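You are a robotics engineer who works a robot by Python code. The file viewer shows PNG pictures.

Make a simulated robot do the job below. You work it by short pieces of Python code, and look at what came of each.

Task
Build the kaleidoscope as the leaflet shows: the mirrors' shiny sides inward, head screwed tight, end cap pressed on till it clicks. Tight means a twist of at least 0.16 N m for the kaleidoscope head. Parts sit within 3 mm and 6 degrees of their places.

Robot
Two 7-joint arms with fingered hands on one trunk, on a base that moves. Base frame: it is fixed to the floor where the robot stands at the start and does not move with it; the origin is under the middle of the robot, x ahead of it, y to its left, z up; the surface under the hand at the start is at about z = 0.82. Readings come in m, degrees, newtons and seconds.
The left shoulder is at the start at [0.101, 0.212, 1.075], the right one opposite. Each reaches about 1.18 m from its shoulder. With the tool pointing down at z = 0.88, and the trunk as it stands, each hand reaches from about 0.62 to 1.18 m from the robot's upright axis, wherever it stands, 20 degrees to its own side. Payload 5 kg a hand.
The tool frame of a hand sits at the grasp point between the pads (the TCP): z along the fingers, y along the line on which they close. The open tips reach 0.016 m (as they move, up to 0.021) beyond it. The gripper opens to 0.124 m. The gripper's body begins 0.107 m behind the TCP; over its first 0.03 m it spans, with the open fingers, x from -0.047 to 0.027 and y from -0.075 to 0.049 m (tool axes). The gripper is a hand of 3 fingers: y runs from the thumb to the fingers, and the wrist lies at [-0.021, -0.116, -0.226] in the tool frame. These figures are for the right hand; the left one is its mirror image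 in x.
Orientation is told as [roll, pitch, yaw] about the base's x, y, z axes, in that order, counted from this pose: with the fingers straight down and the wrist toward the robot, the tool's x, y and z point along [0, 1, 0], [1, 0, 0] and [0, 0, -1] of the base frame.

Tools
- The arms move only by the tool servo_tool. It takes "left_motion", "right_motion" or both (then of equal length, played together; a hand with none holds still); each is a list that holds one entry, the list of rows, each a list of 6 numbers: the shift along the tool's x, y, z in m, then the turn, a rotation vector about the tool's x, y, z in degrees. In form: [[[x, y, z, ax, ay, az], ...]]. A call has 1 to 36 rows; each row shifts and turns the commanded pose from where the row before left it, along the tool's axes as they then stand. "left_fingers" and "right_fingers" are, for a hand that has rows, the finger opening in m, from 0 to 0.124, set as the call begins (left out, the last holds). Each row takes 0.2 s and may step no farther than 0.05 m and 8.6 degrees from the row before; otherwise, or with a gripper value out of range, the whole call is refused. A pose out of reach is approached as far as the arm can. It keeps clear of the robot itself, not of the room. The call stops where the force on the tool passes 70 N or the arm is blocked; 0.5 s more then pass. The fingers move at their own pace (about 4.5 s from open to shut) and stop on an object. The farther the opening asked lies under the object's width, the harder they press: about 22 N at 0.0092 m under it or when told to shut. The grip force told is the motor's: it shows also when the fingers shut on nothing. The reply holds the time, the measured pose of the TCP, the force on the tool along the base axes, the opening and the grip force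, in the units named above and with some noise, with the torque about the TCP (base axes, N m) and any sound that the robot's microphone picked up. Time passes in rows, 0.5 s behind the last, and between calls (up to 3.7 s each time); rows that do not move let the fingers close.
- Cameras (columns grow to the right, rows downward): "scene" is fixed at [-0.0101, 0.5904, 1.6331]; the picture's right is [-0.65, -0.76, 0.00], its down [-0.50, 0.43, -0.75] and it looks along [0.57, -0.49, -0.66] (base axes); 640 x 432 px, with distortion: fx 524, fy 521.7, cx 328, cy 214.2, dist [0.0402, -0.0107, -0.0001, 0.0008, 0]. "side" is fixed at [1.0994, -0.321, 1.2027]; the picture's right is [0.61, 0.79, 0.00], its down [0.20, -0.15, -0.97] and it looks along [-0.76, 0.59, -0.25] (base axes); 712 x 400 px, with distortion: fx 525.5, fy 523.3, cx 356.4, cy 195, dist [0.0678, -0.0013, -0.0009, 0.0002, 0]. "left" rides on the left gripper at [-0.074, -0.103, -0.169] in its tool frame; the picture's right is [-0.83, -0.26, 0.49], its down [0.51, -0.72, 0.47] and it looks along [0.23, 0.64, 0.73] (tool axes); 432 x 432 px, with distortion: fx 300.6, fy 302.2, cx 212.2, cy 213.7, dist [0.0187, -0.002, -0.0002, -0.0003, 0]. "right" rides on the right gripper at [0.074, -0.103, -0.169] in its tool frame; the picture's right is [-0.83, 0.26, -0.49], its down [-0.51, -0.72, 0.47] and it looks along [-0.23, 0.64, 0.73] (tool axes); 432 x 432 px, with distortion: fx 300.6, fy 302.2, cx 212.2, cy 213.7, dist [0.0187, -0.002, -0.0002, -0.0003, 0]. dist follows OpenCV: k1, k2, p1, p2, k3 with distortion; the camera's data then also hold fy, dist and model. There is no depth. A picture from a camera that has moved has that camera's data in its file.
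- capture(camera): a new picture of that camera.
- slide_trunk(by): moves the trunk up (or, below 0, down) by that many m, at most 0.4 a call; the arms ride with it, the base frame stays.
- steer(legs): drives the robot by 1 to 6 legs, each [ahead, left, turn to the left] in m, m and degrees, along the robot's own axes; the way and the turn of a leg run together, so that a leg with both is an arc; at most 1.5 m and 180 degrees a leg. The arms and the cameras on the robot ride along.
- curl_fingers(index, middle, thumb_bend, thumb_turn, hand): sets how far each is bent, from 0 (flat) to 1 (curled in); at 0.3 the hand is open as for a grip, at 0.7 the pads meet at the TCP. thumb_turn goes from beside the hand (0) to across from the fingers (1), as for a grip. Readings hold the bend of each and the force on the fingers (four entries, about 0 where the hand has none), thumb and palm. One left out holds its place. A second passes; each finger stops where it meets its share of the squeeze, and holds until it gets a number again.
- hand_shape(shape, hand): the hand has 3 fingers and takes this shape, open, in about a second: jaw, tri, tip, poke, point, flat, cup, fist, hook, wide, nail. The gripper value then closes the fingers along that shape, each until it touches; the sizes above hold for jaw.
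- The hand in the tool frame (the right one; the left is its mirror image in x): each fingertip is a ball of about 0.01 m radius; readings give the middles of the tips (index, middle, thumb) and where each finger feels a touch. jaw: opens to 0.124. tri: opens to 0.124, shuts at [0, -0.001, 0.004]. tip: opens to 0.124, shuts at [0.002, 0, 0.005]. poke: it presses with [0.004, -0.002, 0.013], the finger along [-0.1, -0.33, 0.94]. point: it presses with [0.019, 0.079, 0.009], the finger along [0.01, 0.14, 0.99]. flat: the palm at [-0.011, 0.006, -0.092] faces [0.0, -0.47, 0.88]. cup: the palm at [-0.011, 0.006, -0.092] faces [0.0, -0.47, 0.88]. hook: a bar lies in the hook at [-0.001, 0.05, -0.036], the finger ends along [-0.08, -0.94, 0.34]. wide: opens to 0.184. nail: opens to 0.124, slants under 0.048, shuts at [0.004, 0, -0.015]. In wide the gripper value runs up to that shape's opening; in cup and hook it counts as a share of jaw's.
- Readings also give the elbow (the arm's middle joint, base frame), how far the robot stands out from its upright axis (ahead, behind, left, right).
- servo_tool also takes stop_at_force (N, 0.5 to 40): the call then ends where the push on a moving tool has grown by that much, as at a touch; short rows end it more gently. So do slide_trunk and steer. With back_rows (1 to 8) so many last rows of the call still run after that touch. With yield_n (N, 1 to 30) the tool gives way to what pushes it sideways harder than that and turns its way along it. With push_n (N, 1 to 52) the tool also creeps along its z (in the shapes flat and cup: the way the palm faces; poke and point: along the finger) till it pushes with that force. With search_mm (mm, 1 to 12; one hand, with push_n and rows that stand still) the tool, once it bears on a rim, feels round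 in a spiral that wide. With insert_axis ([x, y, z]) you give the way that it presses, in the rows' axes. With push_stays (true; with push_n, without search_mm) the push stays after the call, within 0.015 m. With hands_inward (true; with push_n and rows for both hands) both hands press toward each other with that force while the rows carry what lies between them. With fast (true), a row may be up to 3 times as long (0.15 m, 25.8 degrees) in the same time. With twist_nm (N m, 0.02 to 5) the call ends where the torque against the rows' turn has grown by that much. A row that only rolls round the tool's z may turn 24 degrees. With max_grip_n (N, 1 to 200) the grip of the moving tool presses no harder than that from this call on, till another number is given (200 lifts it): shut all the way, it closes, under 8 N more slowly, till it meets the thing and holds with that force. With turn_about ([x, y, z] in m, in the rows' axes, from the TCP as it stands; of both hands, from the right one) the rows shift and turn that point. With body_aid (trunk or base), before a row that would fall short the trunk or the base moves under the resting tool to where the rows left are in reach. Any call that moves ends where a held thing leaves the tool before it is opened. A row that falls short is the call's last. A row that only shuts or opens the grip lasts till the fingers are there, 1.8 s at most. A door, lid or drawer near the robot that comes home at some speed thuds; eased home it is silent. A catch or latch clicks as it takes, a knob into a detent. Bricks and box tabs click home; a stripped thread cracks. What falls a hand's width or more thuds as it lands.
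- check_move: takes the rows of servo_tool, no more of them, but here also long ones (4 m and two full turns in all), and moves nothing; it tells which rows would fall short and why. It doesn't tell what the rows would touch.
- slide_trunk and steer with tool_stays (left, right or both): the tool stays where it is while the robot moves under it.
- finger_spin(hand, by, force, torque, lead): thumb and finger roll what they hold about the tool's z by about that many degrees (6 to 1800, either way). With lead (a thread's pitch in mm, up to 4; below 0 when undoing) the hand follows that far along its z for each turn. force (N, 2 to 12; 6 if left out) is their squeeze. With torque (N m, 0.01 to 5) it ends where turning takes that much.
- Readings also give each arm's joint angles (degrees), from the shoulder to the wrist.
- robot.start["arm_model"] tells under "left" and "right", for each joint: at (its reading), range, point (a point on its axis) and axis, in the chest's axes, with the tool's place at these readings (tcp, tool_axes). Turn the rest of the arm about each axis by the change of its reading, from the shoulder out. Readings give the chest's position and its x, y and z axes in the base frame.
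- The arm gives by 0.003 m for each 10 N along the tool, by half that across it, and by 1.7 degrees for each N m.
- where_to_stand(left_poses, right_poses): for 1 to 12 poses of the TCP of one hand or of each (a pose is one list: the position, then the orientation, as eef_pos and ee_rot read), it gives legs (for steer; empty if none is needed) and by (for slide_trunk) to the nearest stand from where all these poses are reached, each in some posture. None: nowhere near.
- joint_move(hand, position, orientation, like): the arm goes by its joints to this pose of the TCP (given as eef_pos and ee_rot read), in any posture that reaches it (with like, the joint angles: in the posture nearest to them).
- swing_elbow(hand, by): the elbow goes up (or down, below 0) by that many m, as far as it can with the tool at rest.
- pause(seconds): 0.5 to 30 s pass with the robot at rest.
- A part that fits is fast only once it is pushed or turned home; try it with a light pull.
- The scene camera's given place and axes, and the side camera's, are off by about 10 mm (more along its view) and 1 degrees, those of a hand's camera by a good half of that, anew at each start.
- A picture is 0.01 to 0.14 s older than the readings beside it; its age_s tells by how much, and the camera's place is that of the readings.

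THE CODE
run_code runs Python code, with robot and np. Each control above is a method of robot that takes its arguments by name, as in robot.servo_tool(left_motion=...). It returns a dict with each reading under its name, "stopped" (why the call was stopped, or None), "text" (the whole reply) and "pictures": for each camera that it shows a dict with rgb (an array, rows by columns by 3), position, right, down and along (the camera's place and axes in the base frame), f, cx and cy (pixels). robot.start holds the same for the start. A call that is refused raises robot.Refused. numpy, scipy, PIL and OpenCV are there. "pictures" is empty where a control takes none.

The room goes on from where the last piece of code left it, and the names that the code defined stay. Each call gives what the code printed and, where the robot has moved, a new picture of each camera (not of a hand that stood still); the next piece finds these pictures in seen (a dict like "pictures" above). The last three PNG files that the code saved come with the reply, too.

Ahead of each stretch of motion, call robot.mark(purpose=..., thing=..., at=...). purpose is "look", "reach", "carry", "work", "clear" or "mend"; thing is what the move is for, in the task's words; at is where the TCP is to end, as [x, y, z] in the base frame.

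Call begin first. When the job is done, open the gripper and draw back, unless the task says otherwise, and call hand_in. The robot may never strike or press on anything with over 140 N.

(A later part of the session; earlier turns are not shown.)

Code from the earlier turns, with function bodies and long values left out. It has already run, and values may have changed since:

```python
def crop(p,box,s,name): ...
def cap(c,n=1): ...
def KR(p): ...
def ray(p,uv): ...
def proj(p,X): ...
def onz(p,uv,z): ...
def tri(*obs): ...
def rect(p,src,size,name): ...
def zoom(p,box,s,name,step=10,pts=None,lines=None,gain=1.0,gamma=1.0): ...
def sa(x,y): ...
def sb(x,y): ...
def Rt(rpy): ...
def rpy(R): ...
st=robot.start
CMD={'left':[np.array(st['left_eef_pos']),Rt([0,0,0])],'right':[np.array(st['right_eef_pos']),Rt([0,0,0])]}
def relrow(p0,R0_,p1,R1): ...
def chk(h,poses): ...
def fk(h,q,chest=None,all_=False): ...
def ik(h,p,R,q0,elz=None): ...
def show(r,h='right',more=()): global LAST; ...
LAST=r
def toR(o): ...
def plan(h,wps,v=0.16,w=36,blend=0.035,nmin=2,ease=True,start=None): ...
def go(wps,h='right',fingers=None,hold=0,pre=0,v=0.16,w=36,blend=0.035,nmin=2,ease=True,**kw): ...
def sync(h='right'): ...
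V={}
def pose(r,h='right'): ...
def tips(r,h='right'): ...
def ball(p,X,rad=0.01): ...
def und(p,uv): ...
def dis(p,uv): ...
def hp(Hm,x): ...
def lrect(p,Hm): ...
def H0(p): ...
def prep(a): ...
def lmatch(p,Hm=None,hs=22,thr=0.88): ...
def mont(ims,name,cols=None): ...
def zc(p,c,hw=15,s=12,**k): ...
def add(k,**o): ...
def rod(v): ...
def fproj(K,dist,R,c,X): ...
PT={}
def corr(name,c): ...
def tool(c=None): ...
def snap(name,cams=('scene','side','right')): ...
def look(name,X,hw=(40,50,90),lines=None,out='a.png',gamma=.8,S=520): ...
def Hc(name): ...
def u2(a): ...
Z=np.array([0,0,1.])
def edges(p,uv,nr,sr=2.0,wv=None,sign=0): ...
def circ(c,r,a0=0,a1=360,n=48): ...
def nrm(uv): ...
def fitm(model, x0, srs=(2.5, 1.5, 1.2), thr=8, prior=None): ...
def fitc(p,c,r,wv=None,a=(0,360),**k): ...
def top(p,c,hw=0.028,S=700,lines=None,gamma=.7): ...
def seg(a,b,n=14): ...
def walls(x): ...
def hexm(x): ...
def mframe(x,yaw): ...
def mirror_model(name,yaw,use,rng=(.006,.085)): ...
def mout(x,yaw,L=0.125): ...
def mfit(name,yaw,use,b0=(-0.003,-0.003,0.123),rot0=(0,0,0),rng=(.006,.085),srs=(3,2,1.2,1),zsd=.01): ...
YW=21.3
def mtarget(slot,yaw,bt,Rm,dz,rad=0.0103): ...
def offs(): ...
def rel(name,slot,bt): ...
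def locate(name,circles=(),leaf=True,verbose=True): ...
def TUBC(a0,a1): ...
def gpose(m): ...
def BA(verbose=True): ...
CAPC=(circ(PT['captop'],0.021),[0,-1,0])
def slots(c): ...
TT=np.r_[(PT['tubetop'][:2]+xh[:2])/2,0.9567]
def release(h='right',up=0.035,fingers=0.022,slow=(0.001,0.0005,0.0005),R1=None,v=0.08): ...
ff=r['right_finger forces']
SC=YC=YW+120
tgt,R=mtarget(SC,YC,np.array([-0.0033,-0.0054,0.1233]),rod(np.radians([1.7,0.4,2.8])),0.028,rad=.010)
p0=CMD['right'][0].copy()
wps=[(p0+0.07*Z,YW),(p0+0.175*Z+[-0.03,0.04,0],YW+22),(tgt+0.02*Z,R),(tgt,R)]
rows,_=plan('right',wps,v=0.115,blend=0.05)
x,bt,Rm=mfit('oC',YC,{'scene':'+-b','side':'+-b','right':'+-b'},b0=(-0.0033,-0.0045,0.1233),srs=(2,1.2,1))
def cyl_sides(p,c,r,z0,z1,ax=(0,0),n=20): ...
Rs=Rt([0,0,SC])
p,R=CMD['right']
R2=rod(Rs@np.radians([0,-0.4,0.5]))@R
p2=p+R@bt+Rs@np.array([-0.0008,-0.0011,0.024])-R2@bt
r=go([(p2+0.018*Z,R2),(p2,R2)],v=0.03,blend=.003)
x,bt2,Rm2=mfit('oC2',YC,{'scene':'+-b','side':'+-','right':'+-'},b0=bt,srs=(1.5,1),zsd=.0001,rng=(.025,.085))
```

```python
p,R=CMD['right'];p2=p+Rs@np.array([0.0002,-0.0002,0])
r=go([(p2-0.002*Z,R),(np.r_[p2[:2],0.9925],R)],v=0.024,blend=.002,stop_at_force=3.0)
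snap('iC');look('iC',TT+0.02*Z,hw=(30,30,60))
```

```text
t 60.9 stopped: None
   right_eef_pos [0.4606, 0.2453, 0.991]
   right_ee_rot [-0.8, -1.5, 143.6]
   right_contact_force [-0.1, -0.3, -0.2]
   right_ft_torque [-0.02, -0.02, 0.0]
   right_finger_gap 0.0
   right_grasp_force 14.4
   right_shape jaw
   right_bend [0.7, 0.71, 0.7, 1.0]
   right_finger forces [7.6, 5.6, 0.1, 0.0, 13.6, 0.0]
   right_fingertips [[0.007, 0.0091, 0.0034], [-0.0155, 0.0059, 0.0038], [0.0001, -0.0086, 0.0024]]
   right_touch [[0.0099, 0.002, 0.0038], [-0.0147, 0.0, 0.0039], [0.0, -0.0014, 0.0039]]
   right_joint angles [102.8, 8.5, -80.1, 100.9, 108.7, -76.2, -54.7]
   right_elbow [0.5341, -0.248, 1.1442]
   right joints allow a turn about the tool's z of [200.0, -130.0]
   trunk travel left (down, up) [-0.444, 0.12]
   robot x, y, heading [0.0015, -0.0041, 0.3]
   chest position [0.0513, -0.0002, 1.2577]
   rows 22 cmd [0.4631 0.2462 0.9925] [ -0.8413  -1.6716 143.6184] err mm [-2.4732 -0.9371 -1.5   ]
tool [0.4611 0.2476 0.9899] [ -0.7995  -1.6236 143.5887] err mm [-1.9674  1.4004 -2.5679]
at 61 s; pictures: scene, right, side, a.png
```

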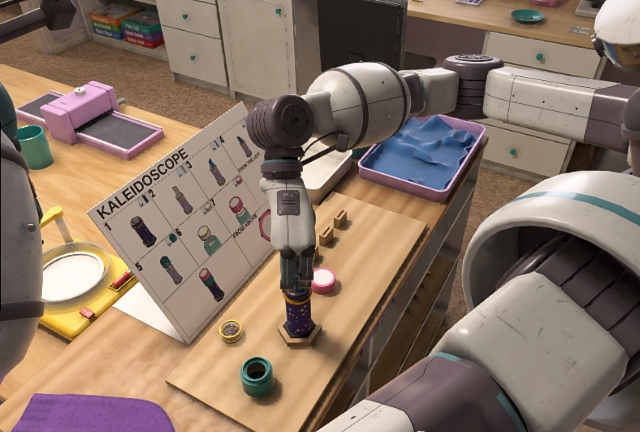

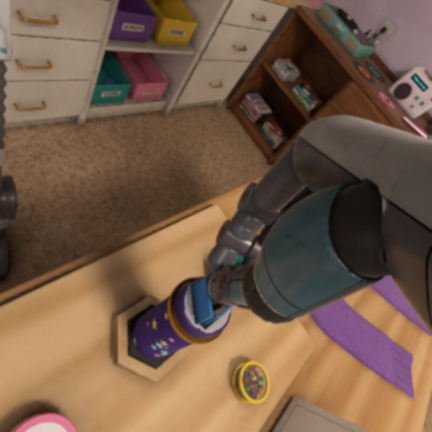

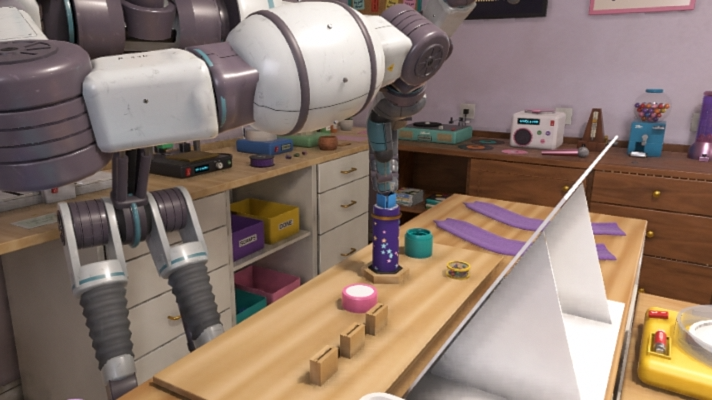

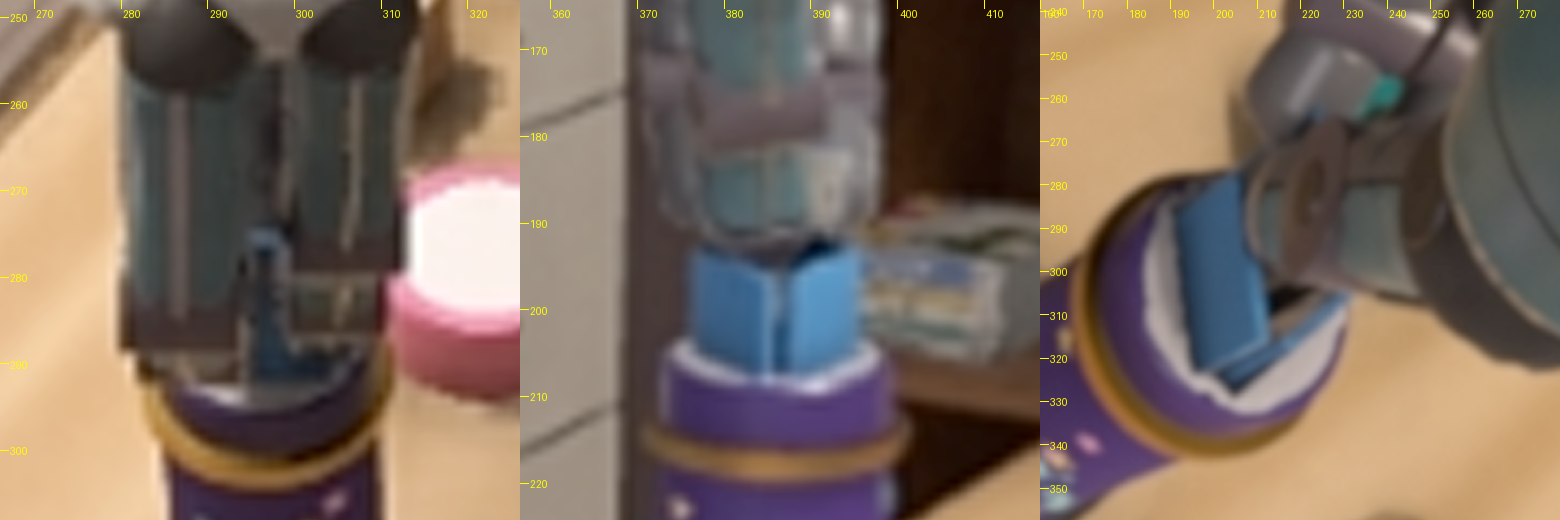

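```python
ZB=0.832
for n in ('iB','rB'):locate(n,[CAPC,TUBC(130,260)])
views=[corr(*k) for k in [('s1','scene'),('s1','side'),('oA','right'),('iA','right'),('oB','right'),('oA2','right')]]
def near_arc(p,c,hw=70):
    d=p['position'][:2]-np.array(c[:2]);a=np.degrees(np.arctan2(d[1],d[0]));return a-hw,a+hw
def headm(x):
    c=np.array([x[0],x[1],x[2]]);o=[]
    for p in views:
        o+=[(p,s,None) for s in cyl_sides(p,c,x[3],ZB+.004,ZB+.028,n=12)]
        o.append((p,circ(c,x[3],*near_arc(p,c),n=20),None))
    return o
xh,e,n=fitm(headm,[0.434,0.363,ZB,0.0255]);print('head',xh,e,n)
HC=np.array([xh[0],xh[1],0]);HR=xh[3]
def over(views,X,lines,hw=0.045,S=380,name='a.png',cols=3,gamma=.7):
    ims=[]
    for p in views:
        h_=hw*p['f']/np.linalg.norm(X-p['position']);ims.append(zc(p,proj(p,X)[0],h_,S/2/h_,lines=[proj(p,l) for l in lines],gamma=gamma))
    mont(ims,name,cols)
over(views,HC+0.855*Z,[circ(HC+ZB*Z,HR),circ(HC+0.867*Z,HR),circ(HC+0.874*Z,0.022)],S=480)
EC=PT['celltop']*[1,1,0]
over(views[:4]+[corr('oC2','right'),corr('oC','right')],EC+0.84*Z,[circ(EC+ZB*Z,.019),circ(EC+0.849*Z,.019)],hw=.035,S=480,name='b.png')
KC=PT['captop']*[1,1,0]
over(views[:4]+[corr('gA','right'),corr('oC','side')],KC+0.84*Z,[circ(KC+ZB*Z,.0265),circ(KC+0.855*Z,.0265)],hw=.045,S=480,name='c.png')
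```

```text
located 3 pts d [-2.6 -0.4 -0.4 -2.  -2.8  3.2] res 0.41 tool [0.4681 0.2368 0.9907] [-0.5312 -1.4472 84.0045]
located 4 pts d [-0.5  0.6  0.4 -1.3  0.6  1.9] res 0.4 tool [0.4673 0.238  1.02  ] [ 0.021  -0.1527 81.4279]
head [0.4334 0.3641 0.831  0.0263] 0.21 220
at 61 s; pictures: a.png, b.png, c.png
```

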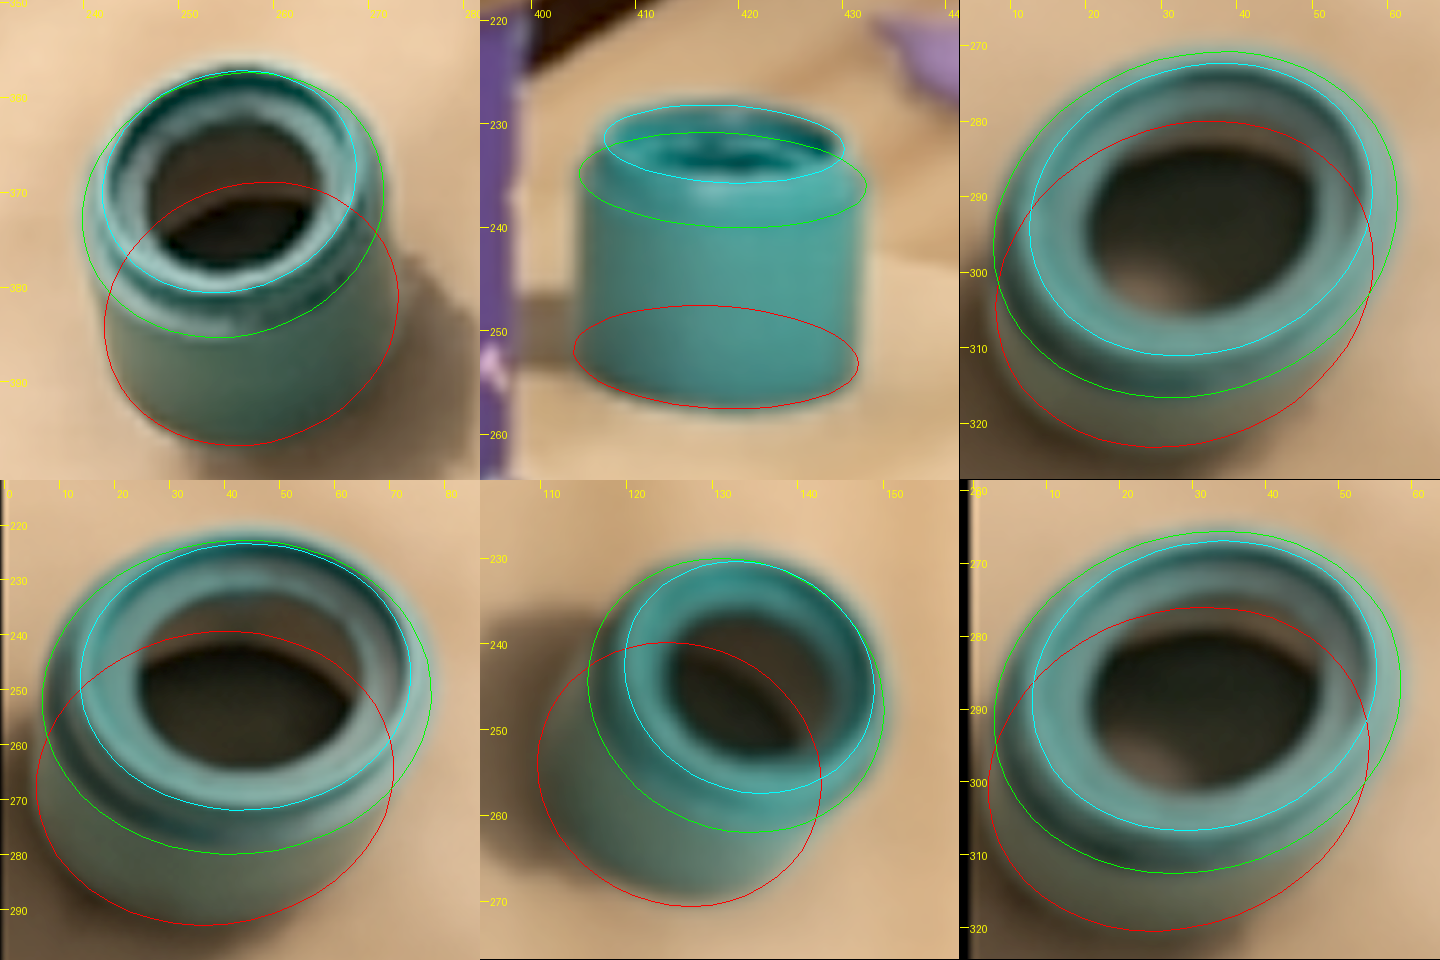

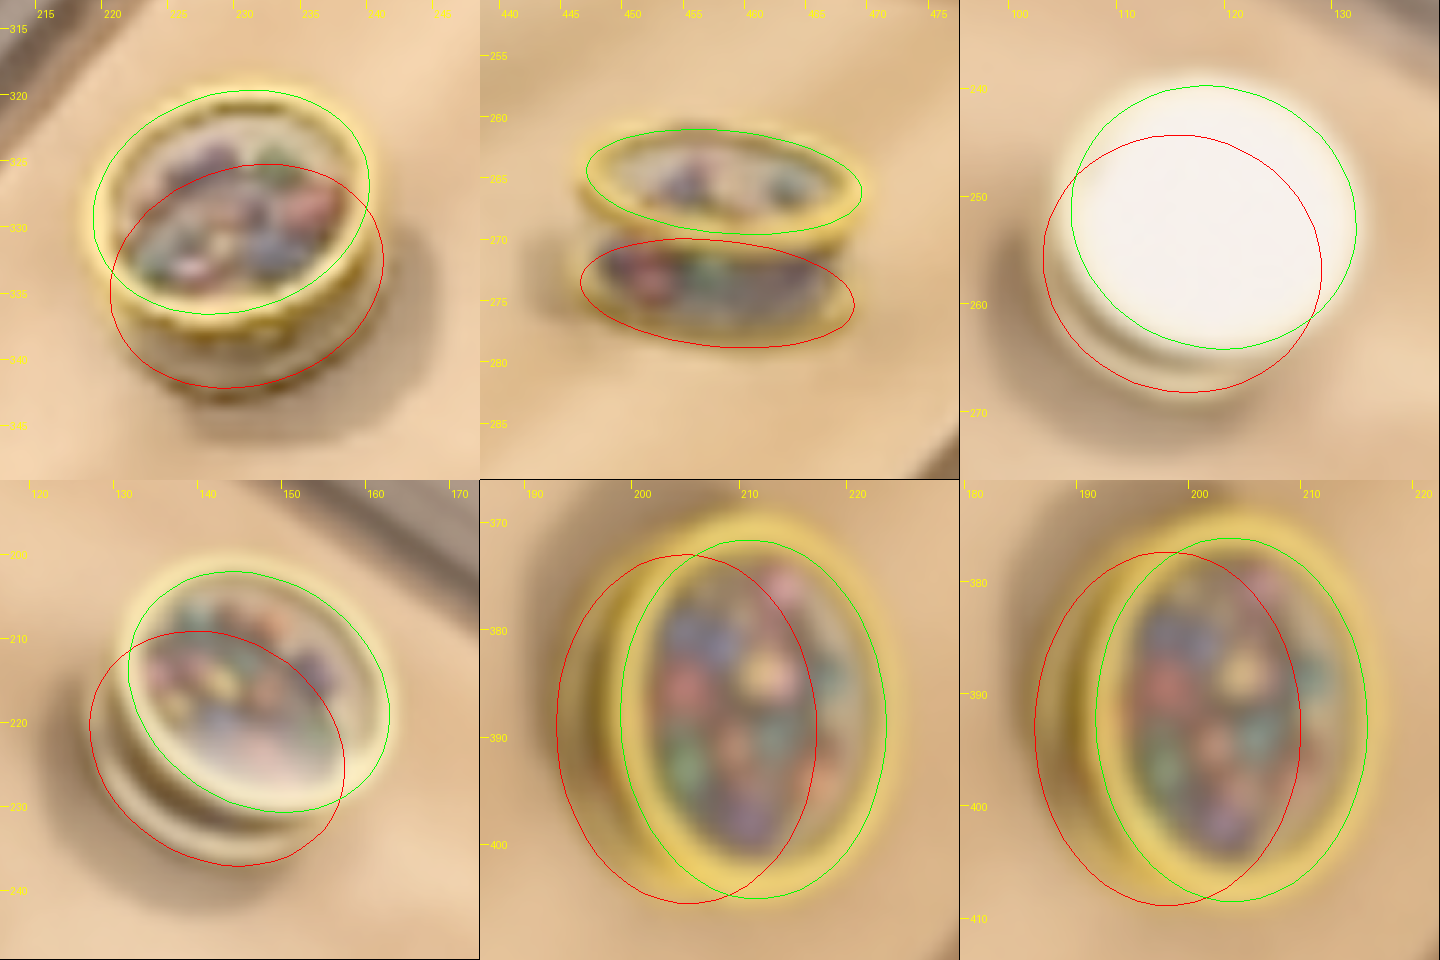

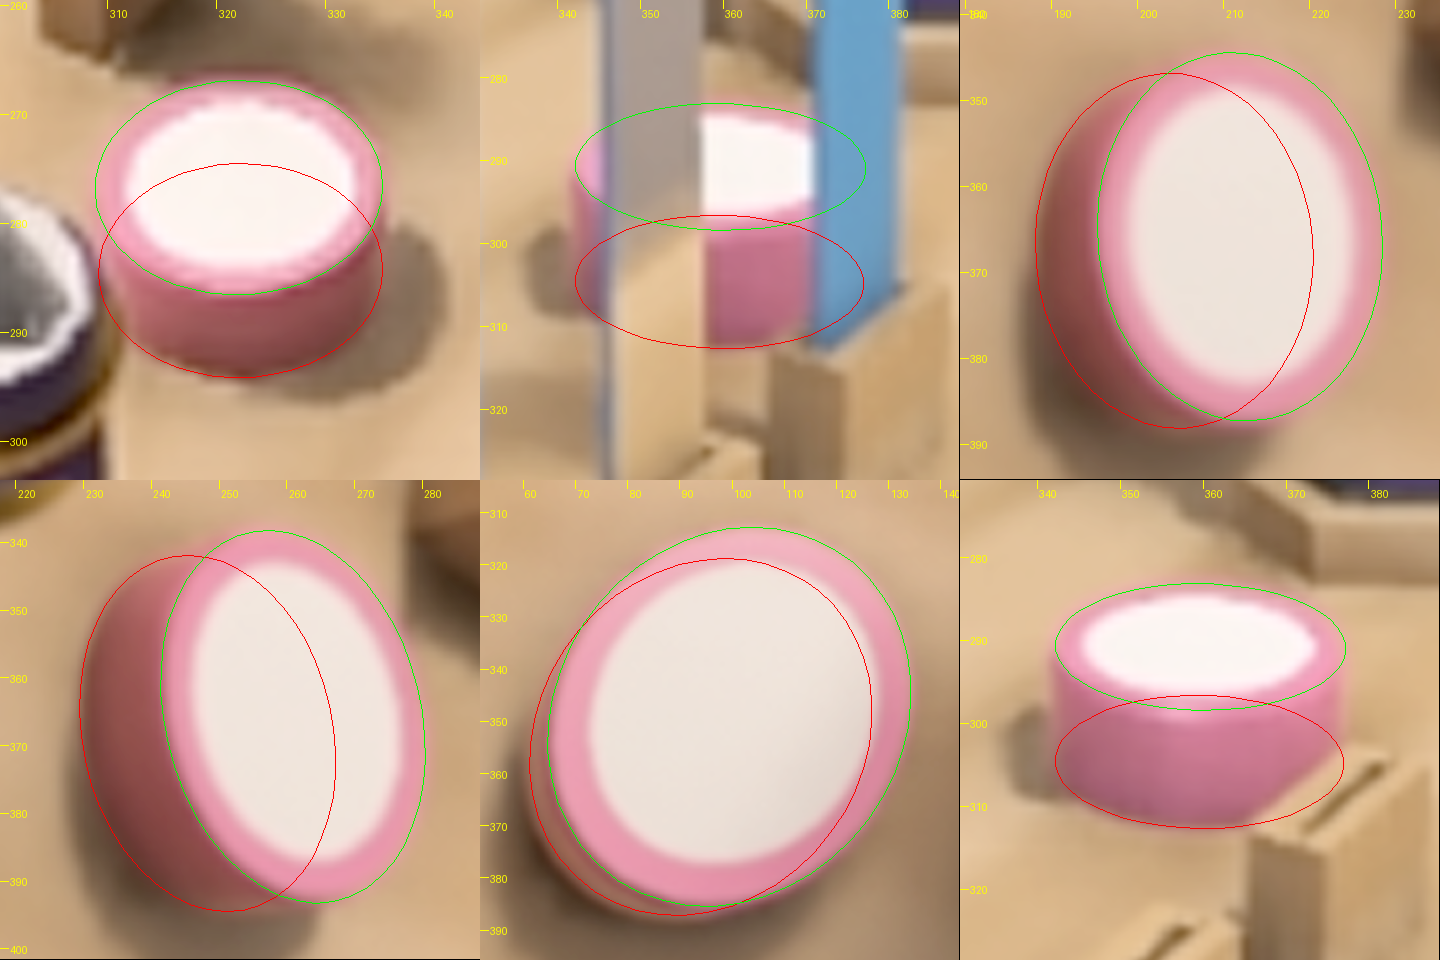

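```python
HC=np.array([0.4337,0.3638,0])
def at(c,z,yaw,o=(-0.002,0,0)): return np.r_[c[:2],z]-Rt([0,0,yaw])@np.array(o)
for y0 in (225,240):
    chk('right',[[*at(TT,1.025,0),0,0,145],[*at(HC,0.99,190),0,0,185],[*at(HC,0.856,190),0,0,190],[*at(HC,1.02,190),0,0,200],[*at(TT,1.02,y0),0,0,y0],[*at(TT,0.975,y0),0,0,y0]]+[[*at(TT,0.972,y),0,0,y] for y in (180,120,60,0,-30,-45,-60,-75)])
st={**st,'chest position':LAST['chest position'],'chest axes':LAST['chest axes']}
q=np.array(LAST['right_joint angles'])
for c,z,y in [(HC,0.99,185),(HC,.856,190),(TT,1.02,225),(TT,.975,225)]:
    q,e=ik('right',at(c,z,y),Rt([0,0,y]),q);J=fk('right',q,all_=True);print(z,y,q.round(),round(e,2),J[3],J[4],J[5])
```

```text
every row is in reach
right fingertips at the last pose, as now bent (base frame): [[0.484, 0.237, 0.966], [0.46, 0.233, 0.966], [0.472, 0.253, 0.967]]
every row is in reach
right fingertips at the last pose, as now bent (base frame): [[0.484, 0.238, 0.966], [0.461, 0.233, 0.966], [0.472, 0.253, 0.967]]
0.99 185 [105. -16. -82.  75. 114. -99. -89.] 0.0 [ 0.5111 -0.0453  1.1644] [0.5465 0.0957 1.1751] [0.5474 0.3933 1.2155]
0.856 190 [  97.  -17.  -91.   70.  108.  -96. -101.] 0.0 [ 0.4914 -0.0363  1.1036] [0.5314 0.1031 1.0887] [0.5444 0.403  1.0815]
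1.02 225 [ 114.   -9.  -88.   85.  118. -115. -124.] 0.0 [ 0.5363 -0.1038  1.2319] [0.5625 0.0396 1.2353] [0.5421 0.339  1.2455]
0.975 225 [ 111.   -9.  -91.   85.  115. -113. -125.] 0.0 [ 0.5349 -0.1039  1.2081] [0.5615 0.0394 1.2036] [0.5421 0.339  1.2005]
at 61 s; pictures: scene, side
```

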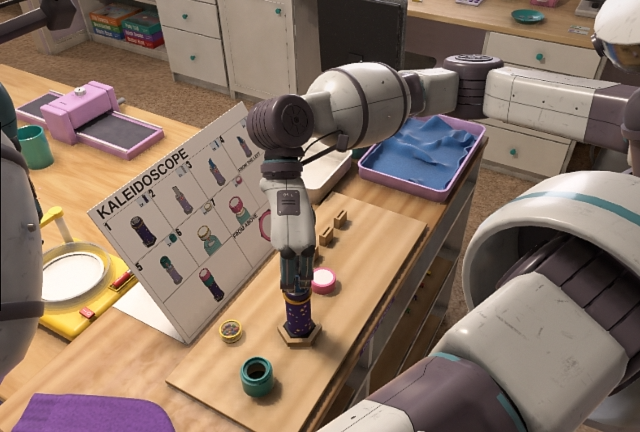

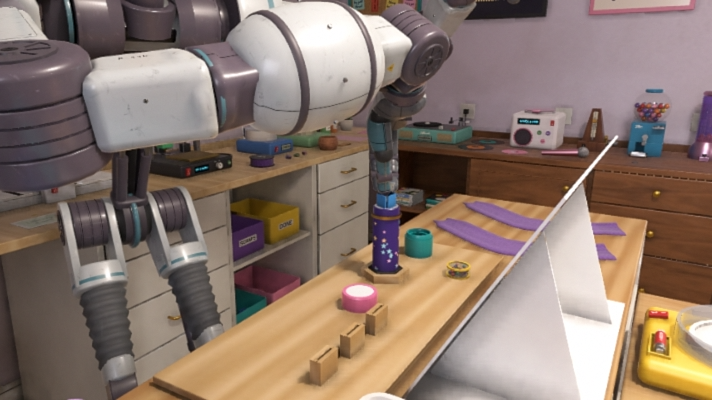

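```python
robot.mark(purpose='clear',thing='third mirror',at=(CMD['right'][0]+0.025*Z).tolist())
r=release(up=0.025,fingers=0.03,R1=146)
YH=188
g=at(HC,0.856,YH)
robot.mark(purpose='reach',thing='kaleidoscope head',at=g.tolist())
r=go([(at(HC,1.0,YH),YH-5),(at(HC,0.90,YH),YH)],fingers=0.078,v=0.14,blend=.04)
snap('hH');look('hH',HC+0.87*Z,hw=(45,50,80),lines=[circ(HC+.869*Z,HR)])
mont([zc(V['hH']['scene'],(296,282),22,16),zc(V['hH']['side'],(386,205),22,16)],'b.png')
```

```text
t 62.7 stopped: None
   right_eef_pos [0.4617, 0.2475, 1.0163]
   right_ee_rot [-0.1, -0.3, 145.8]
   right_contact_force [0.1, -1.2, -0.2]
   right_ft_torque [0.02, 0.0, -0.01]
   right_finger_gap 0.0302
   right_grasp_force 0.1
   right_shape jaw
   right_bend [0.6, 0.6, 0.61, 1.0]
   right_finger forces [0.0, 0.0, 0.0, 0.0, 0.0, 0.1]
   right_fingertips [[0.0079, 0.0245, 0.0054], [-0.0161, 0.0246, 0.005], [0.0, -0.0264, 0.0041]]
   right_joint angles [105.3, 7.2, -79.5, 100.0, 110.9, -78.7, -55.1]
   right_elbow [0.5407, -0.2354, 1.1669]
   right joints allow a turn about the tool's z of [200.0, -130.0]
   trunk travel left (down, up) [-0.444, 0.12]
   robot x, y, heading [0.0015, -0.0041, 0.3]
   chest position [0.0517, -0.0, 1.2582]
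t 65.3 stopped: None
   right_eef_pos [0.432, 0.3612, 0.8986]
   right_ee_rot [-0.1, -0.3, -172.1]
   right_contact_force [-1.2, 0.0, -0.7]
   right_ft_torque [-0.01, 0.0, 0.0]
   right_finger_gap 0.0756
   right_grasp_force 0.0
   right_shape jaw
   right_bend [0.45, 0.45, 0.46, 0.99]
   right_finger forces [0.0, 0.0, 0.1, 0.1, 0.1, 0.1]
   right_fingertips [[0.0085, 0.0481, 0.0052], [-0.0152, 0.0481, 0.0049], [0.0009, -0.0507, 0.0037]]
   right_joint angles [103.1, -16.4, -91.9, 72.6, 114.3, -93.5, -98.0]
   right_elbow [0.5038, -0.0404, 1.144]
   right joints allow a turn about the tool's z of [220.0, -30.0]
   trunk travel left (down, up) [-0.444, 0.12]
   robot x, y, heading [0.0015, -0.0041, 0.3]
   chest position [0.0516, -0.0, 1.2586]
   rows 11 cmd [0.434  0.3618 0.9   ] [   0.    0. -172.] err mm [-1.9783 -0.6195 -1.4   ]
tool [0.4327 0.3629 0.8982] [  -0.0914   -0.3088 -172.113 ] err mm [-1.327   1.115  -1.8249]
at 65 s; pictures: scene, right, side, a.png, b.png
```

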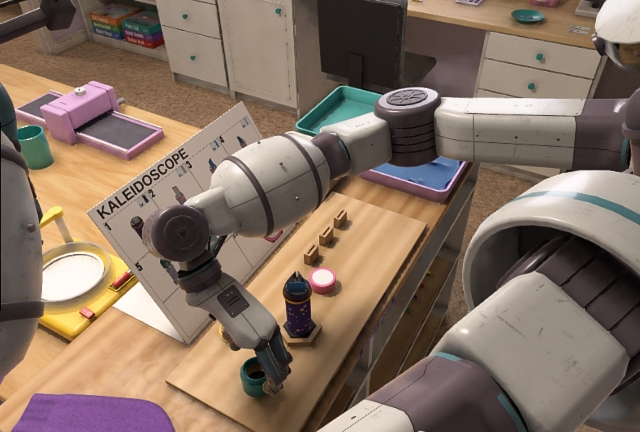

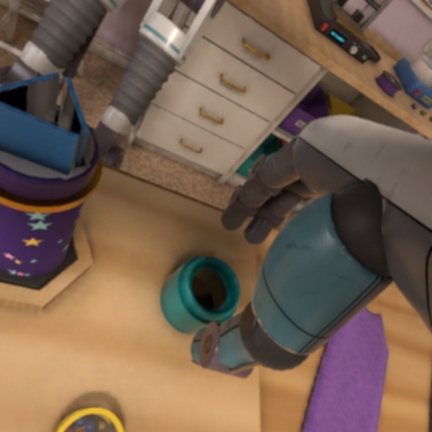

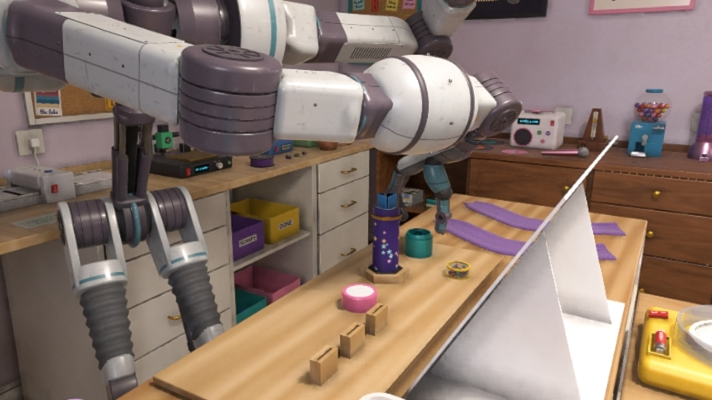

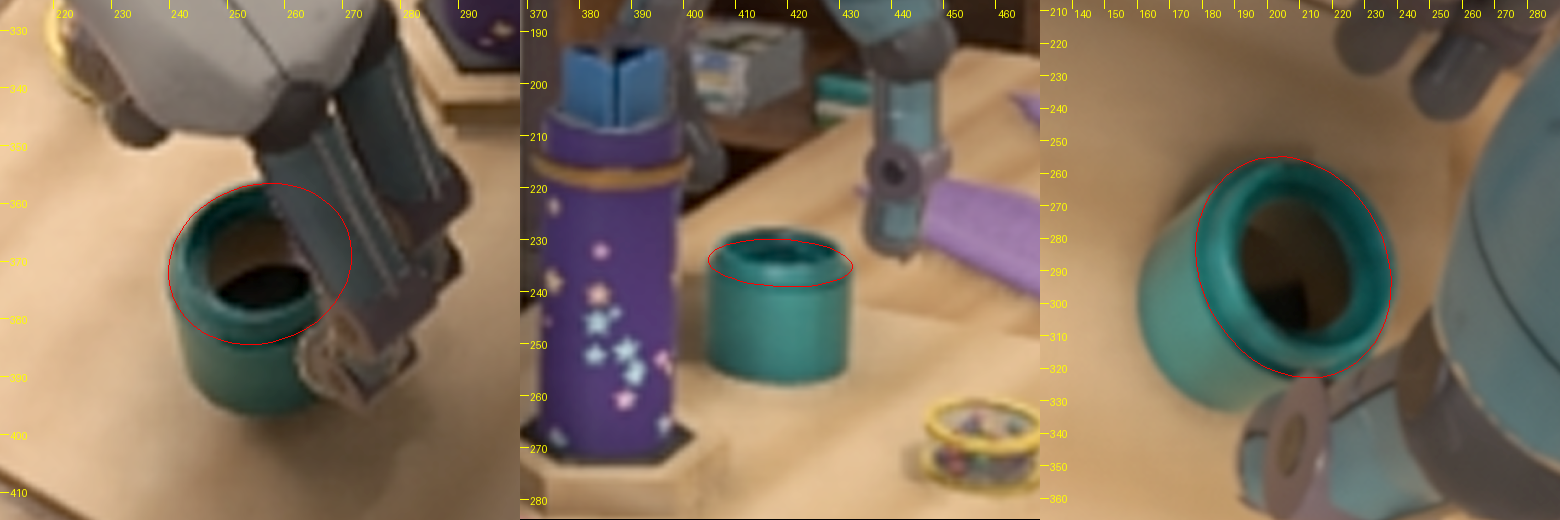

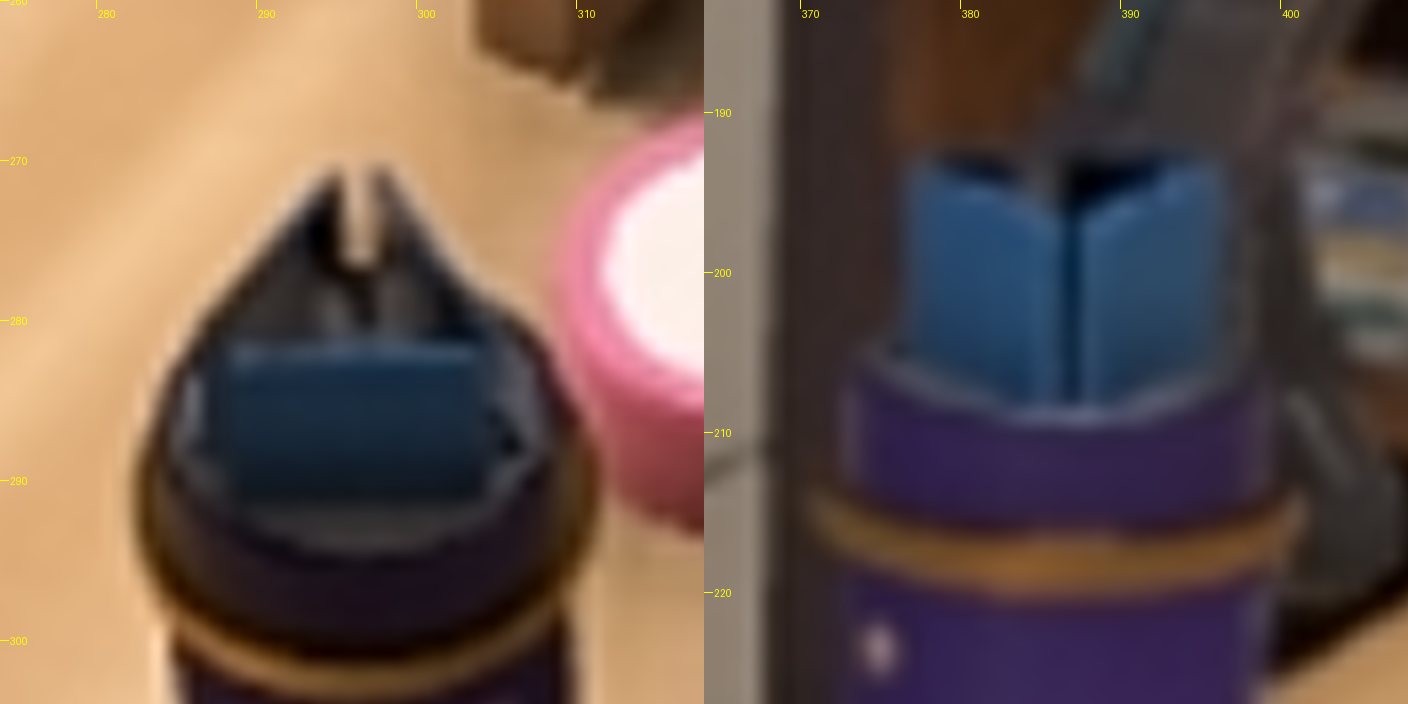

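```python
g=at(HC,0.8575,YH)+[0.001,0,0]
r=go([(g,YH)],fingers=0.066,v=0.06)
r=go([],fingers=0.0,hold=6,max_grip_n=12)
snap('cH');look('cH',HC+0.86*Z,hw=(40,40,80),lines=[circ(HC+.869*Z,HR),circ(HC+.832*Z,HR)])
```

```text
t 66.8 stopped: None
   right_eef_pos [0.4335, 0.3618, 0.8556]
   right_ee_rot [-0.1, -0.3, -172.1]
   right_contact_force [0.3, 0.2, 0.1]
   right_ft_torque [-0.04, 0.01, -0.01]
   right_finger_gap 0.0655
   right_grasp_force 0.1
   right_shape jaw
   right_bend [0.49, 0.49, 0.49, 1.0]
   right_finger forces [0.0, 0.1, 0.0, 0.0, 0.0, 0.0]
   right_fingertips [[0.0082, 0.0425, 0.0054], [-0.0149, 0.0431, 0.005], [-0.0009, -0.0429, 0.0037]]
   right_joint angles [100.4, -16.8, -94.4, 70.3, 112.4, -91.9, -100.5]
   right_elbow [0.4984, -0.0406, 1.1267]
   right joints allow a turn about the tool's z of [230.0, -30.0]
   trunk travel left (down, up) [-0.444, 0.12]
   robot x, y, heading [0.0015, -0.0041, 0.3]
   chest position [0.0508, 0.0004, 1.2601]
   rows 6 cmd [0.435  0.3618 0.8575] [   0.    0. -172.] err mm [-1.4783 -0.0195 -1.9   ]
t 69.2 stopped: None
   right_eef_pos [0.4335, 0.362, 0.8559]
   right_ee_rot [-0.1, -0.2, -172.1]
   right_contact_force [-0.1, 0.3, -0.1]
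   right_mean force [-0.07, 0.14, 0.02]
   right_ft_torque [0.0, 0.0, 0.03]
   right_finger_gap 0.0463
   right_grasp_force 11.9
   right_shape jaw
   right_bend [0.55, 0.56, 0.55, 1.0]
   right_finger forces [7.4, 4.2, 0.0, 0.0, 12.0, 0.0]
   right_fingertips [[0.0091, 0.0319, 0.0052], [-0.016, 0.031, 0.005], [0.0004, -0.0352, 0.0031]]
   right_touch [[0.0067, 0.0251, 0.005], [-0.0134, 0.0249, 0.0047], [0.0005, -0.0275, 0.0036]]
   right_joint angles [100.4, -16.8, -94.4, 70.4, 112.3, -91.9, -100.5]
   right_elbow [0.4984, -0.0406, 1.1267]
   right joints allow a turn about the tool's z of [230.0, -30.0]
   trunk travel left (down, up) [-0.444, 0.12]
   robot x, y, heading [0.0015, -0.0041, 0.3]
   chest position [0.0507, 0.0005, 1.2602]
   rows 6 cmd [0.435  0.3618 0.8575] [   0.    0. -172.] err mm [-1.4783  0.1805 -1.6   ]
tool [0.435  0.3637 0.8567] [   0.0042   -0.1816 -172.0681] err mm [ 0.0363  1.8982 -0.7788]
at 69 s; pictures: scene, right, side, a.png
```

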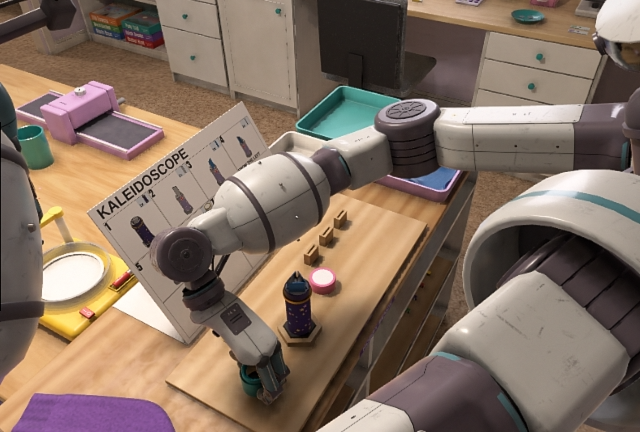

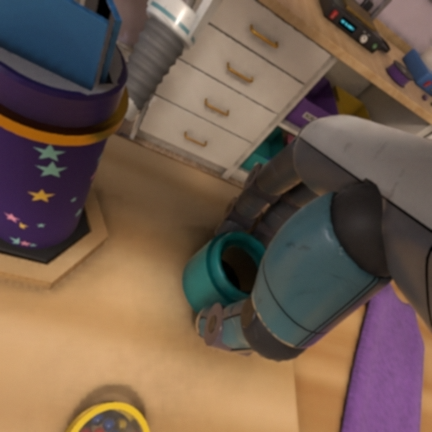

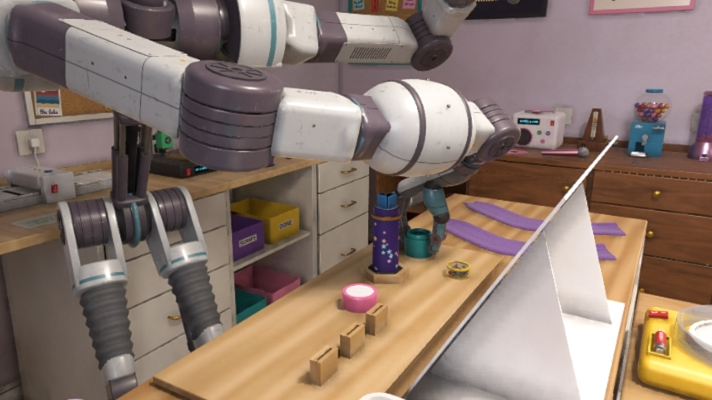

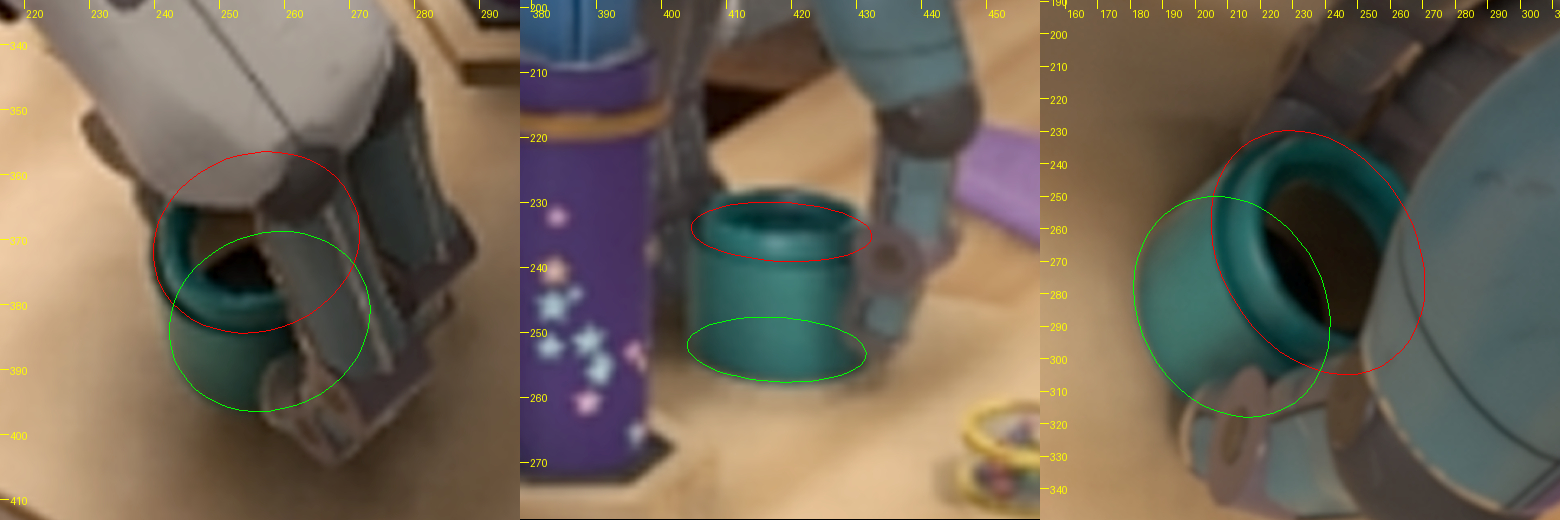

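```python
YS=228;ho=np.array([-0.003,-0.001,0])
tgt=at(TT,1.010,YS,ho)+[0.001,0,0]
robot.mark(purpose='carry',thing='kaleidoscope head',at=[float(tgt[0]),float(tgt[1]),0.974])
p0=CMD['right'][0].copy()
r=go([(np.r_[p0[:2],1.035],YH+8),(tgt+0.018*Z,YS),(tgt,YS)],v=0.11,blend=0.05,hold=2)
snap('oH');look('oH',TT+0.03*Z,hw=(40,40,80),lines=[circ(TT*[1,1,0]+.985*Z,HR)])
```

```text
t 73.2 stopped: None
   right_eef_pos [0.4735, 0.2409, 1.0086]
   right_ee_rot [0.1, -0.2, -131.9]
   right_contact_force [-0.2, -0.6, -0.6]
   right_mean force [0.17, 0.19, -0.2]
   right_ft_torque [0.01, -0.03, -0.02]
   right_finger_gap 0.0463
   right_grasp_force 11.8
   right_shape jaw
   right_bend [0.55, 0.56, 0.55, 1.0]
   right_finger forces [7.4, 4.3, 0.1, 0.0, 11.7, 0.1]
   right_fingertips [[0.0091, 0.0319, 0.0052], [-0.016, 0.031, 0.005], [0.0004, -0.0352, 0.0031]]
   right_touch [[0.0064, 0.0245, 0.005], [-0.013, 0.0237, 0.0045], [0.0006, -0.0264, 0.0034]]
   right_joint angles [117.6, -9.2, -93.0, 85.4, 119.6, -111.9, -128.5]
   right_elbow [0.5349, -0.1004, 1.2556]
   right joints allow a turn about the tool's z of [290.0, -50.0]
   trunk travel left (down, up) [-0.444, 0.12]
   robot x, y, heading [0.0015, -0.0041, 0.3]
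   chest position [0.051, -0.0006, 1.258]
   rows 19 cmd [0.4765 0.2406 1.01  ] [   0.    0. -132.] err mm [-3.0301  0.2698 -1.4   ]
tool [0.4759 0.2434 1.0076] [   0.1189   -0.2376 -132.0141] err mm [-0.6732  2.7974 -2.426 ]
at 73 s; pictures: scene, right, side, a.png
```

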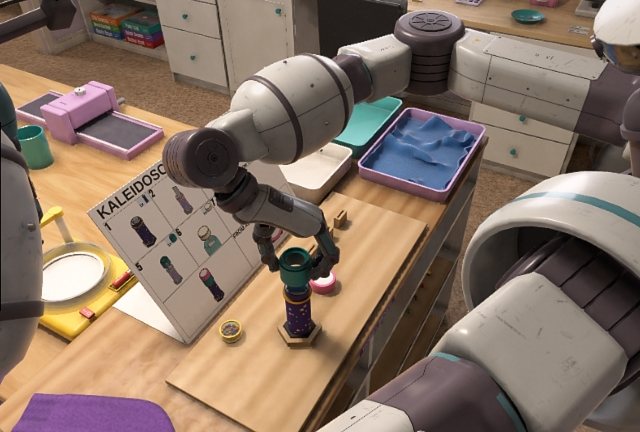

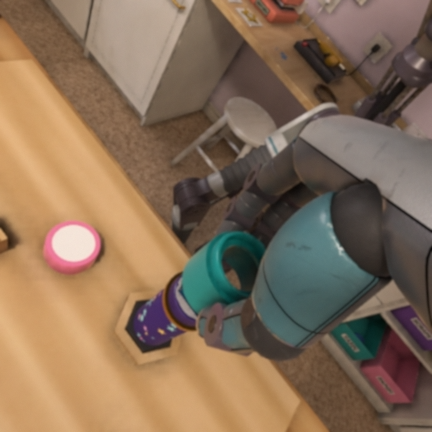

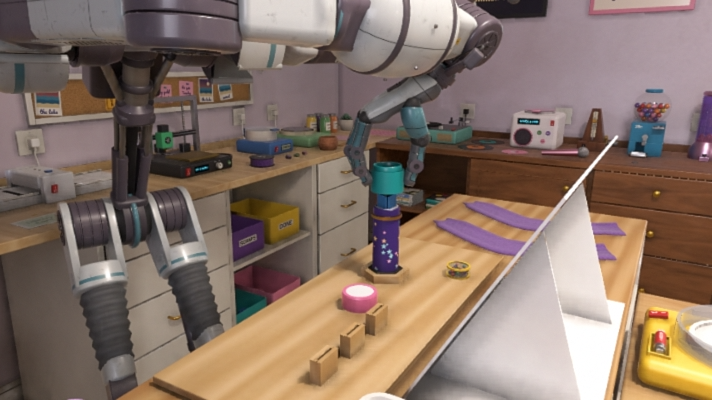

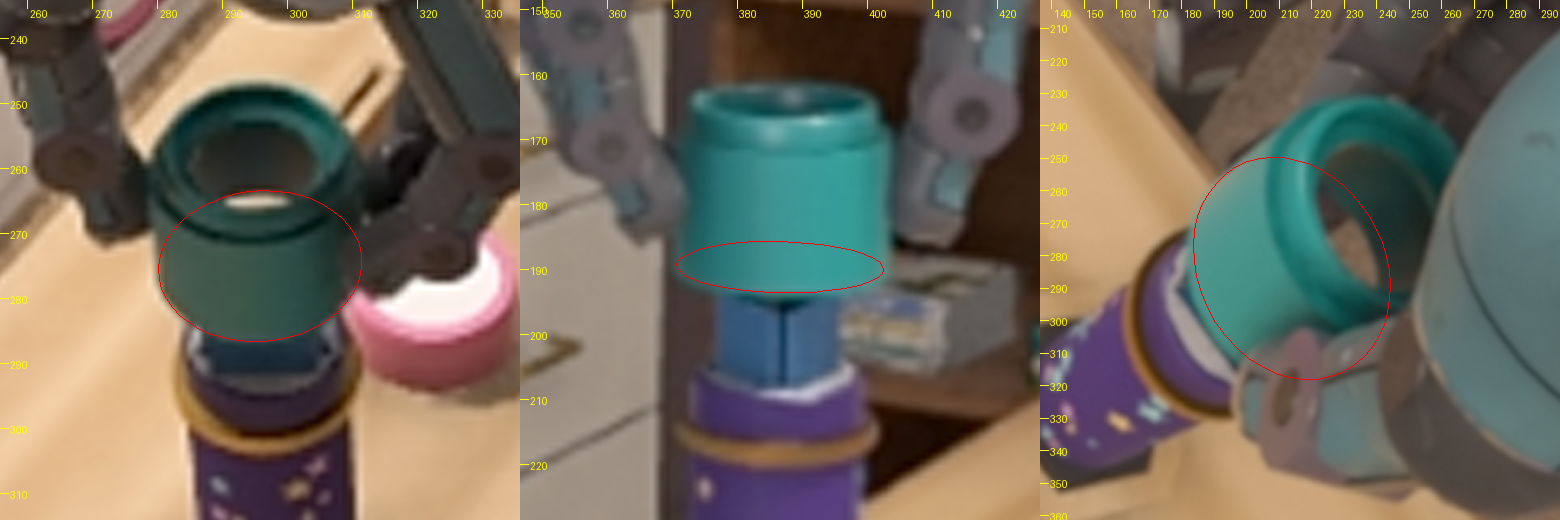

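```python
def tilt(X,c,ax): return c+(X-c)@rod([ax[0],ax[1],0]).T
def head_model(pics,sides=(.003,.033),bottom=True):
    def m(x):
        c=np.array(x[:3]);o=[]
        for p in pics:
            L=cyl_sides(p,c,x[5],c[2]+sides[0],c[2]+sides[1],n=14)
            if bottom:L.append(circ(c,x[5],*near_arc(p,c,70),n=24))
            a0,a1=near_arc(p,c,60);L.append(circ(c+x[7]*Z,x[6],a0+180,a1+180,n=24))
            o+=[(p,tilt(l,c,x[3:5]),None) for l in L]
        return o
    return m
x0,e,n=fitm(head_model([corr('s1','scene'),corr('s1','side'),corr('hH','side')]),[*HC[:2],ZB,0,0,HR,.023,.0425],prior=[.01]*3+[.001]*2+[.01]*3);print(x0,e,n)
def hfit(name,z,**k):
    x,e,n=fitm(head_model([corr(name,'scene'),corr(name,'side')],**k),[*TT[:2],z,0,0,*x0[5:]],prior=[.01]*3+[.1]*2+[.0003]*3,srs=(2,1.2,1));print('head rel tube mm',(x[:3]-TT)*1000,'tilt',np.degrees(x[3:5]),x[5:],e,n);return x
xh=hfit('oH',0.984)
locate('oH',[CAPC],leaf=False);p,R=V['oH']['T'];print('in tool',R.T@(xh[:3]-p))
look('oH',TT+0.035*Z,hw=(32,32,70),lines=[tilt(circ(xh[:3],xh[5]),xh[:3],xh[3:5]),tilt(circ(xh[:3]+xh[7]*Z,xh[6]),xh[:3],xh[3:5]),circ(TT,.022),circ(TT-.014*Z,.025)])
```

```text
[ 0.4334  0.3642  0.8309  0.0001 -0.      0.0263  0.0219  0.0437] 0.1 234
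head rel tube mm [ 0.8413 -0.1971 27.7804] tilt [ 0.4011 -0.5777] [0.0268 0.0218 0.0444] 0.14 143
located 0 pts d [-0.1 -0.4  0.7 -0.4 -0.2 -0.2] res 0.19 tool [0.4754 0.2427 1.0073] [   0.1238   -0.2658 -132.0142]
in tool [-0.0008 -0.0001  0.0228]
at 73 s; pictures: a.png
```

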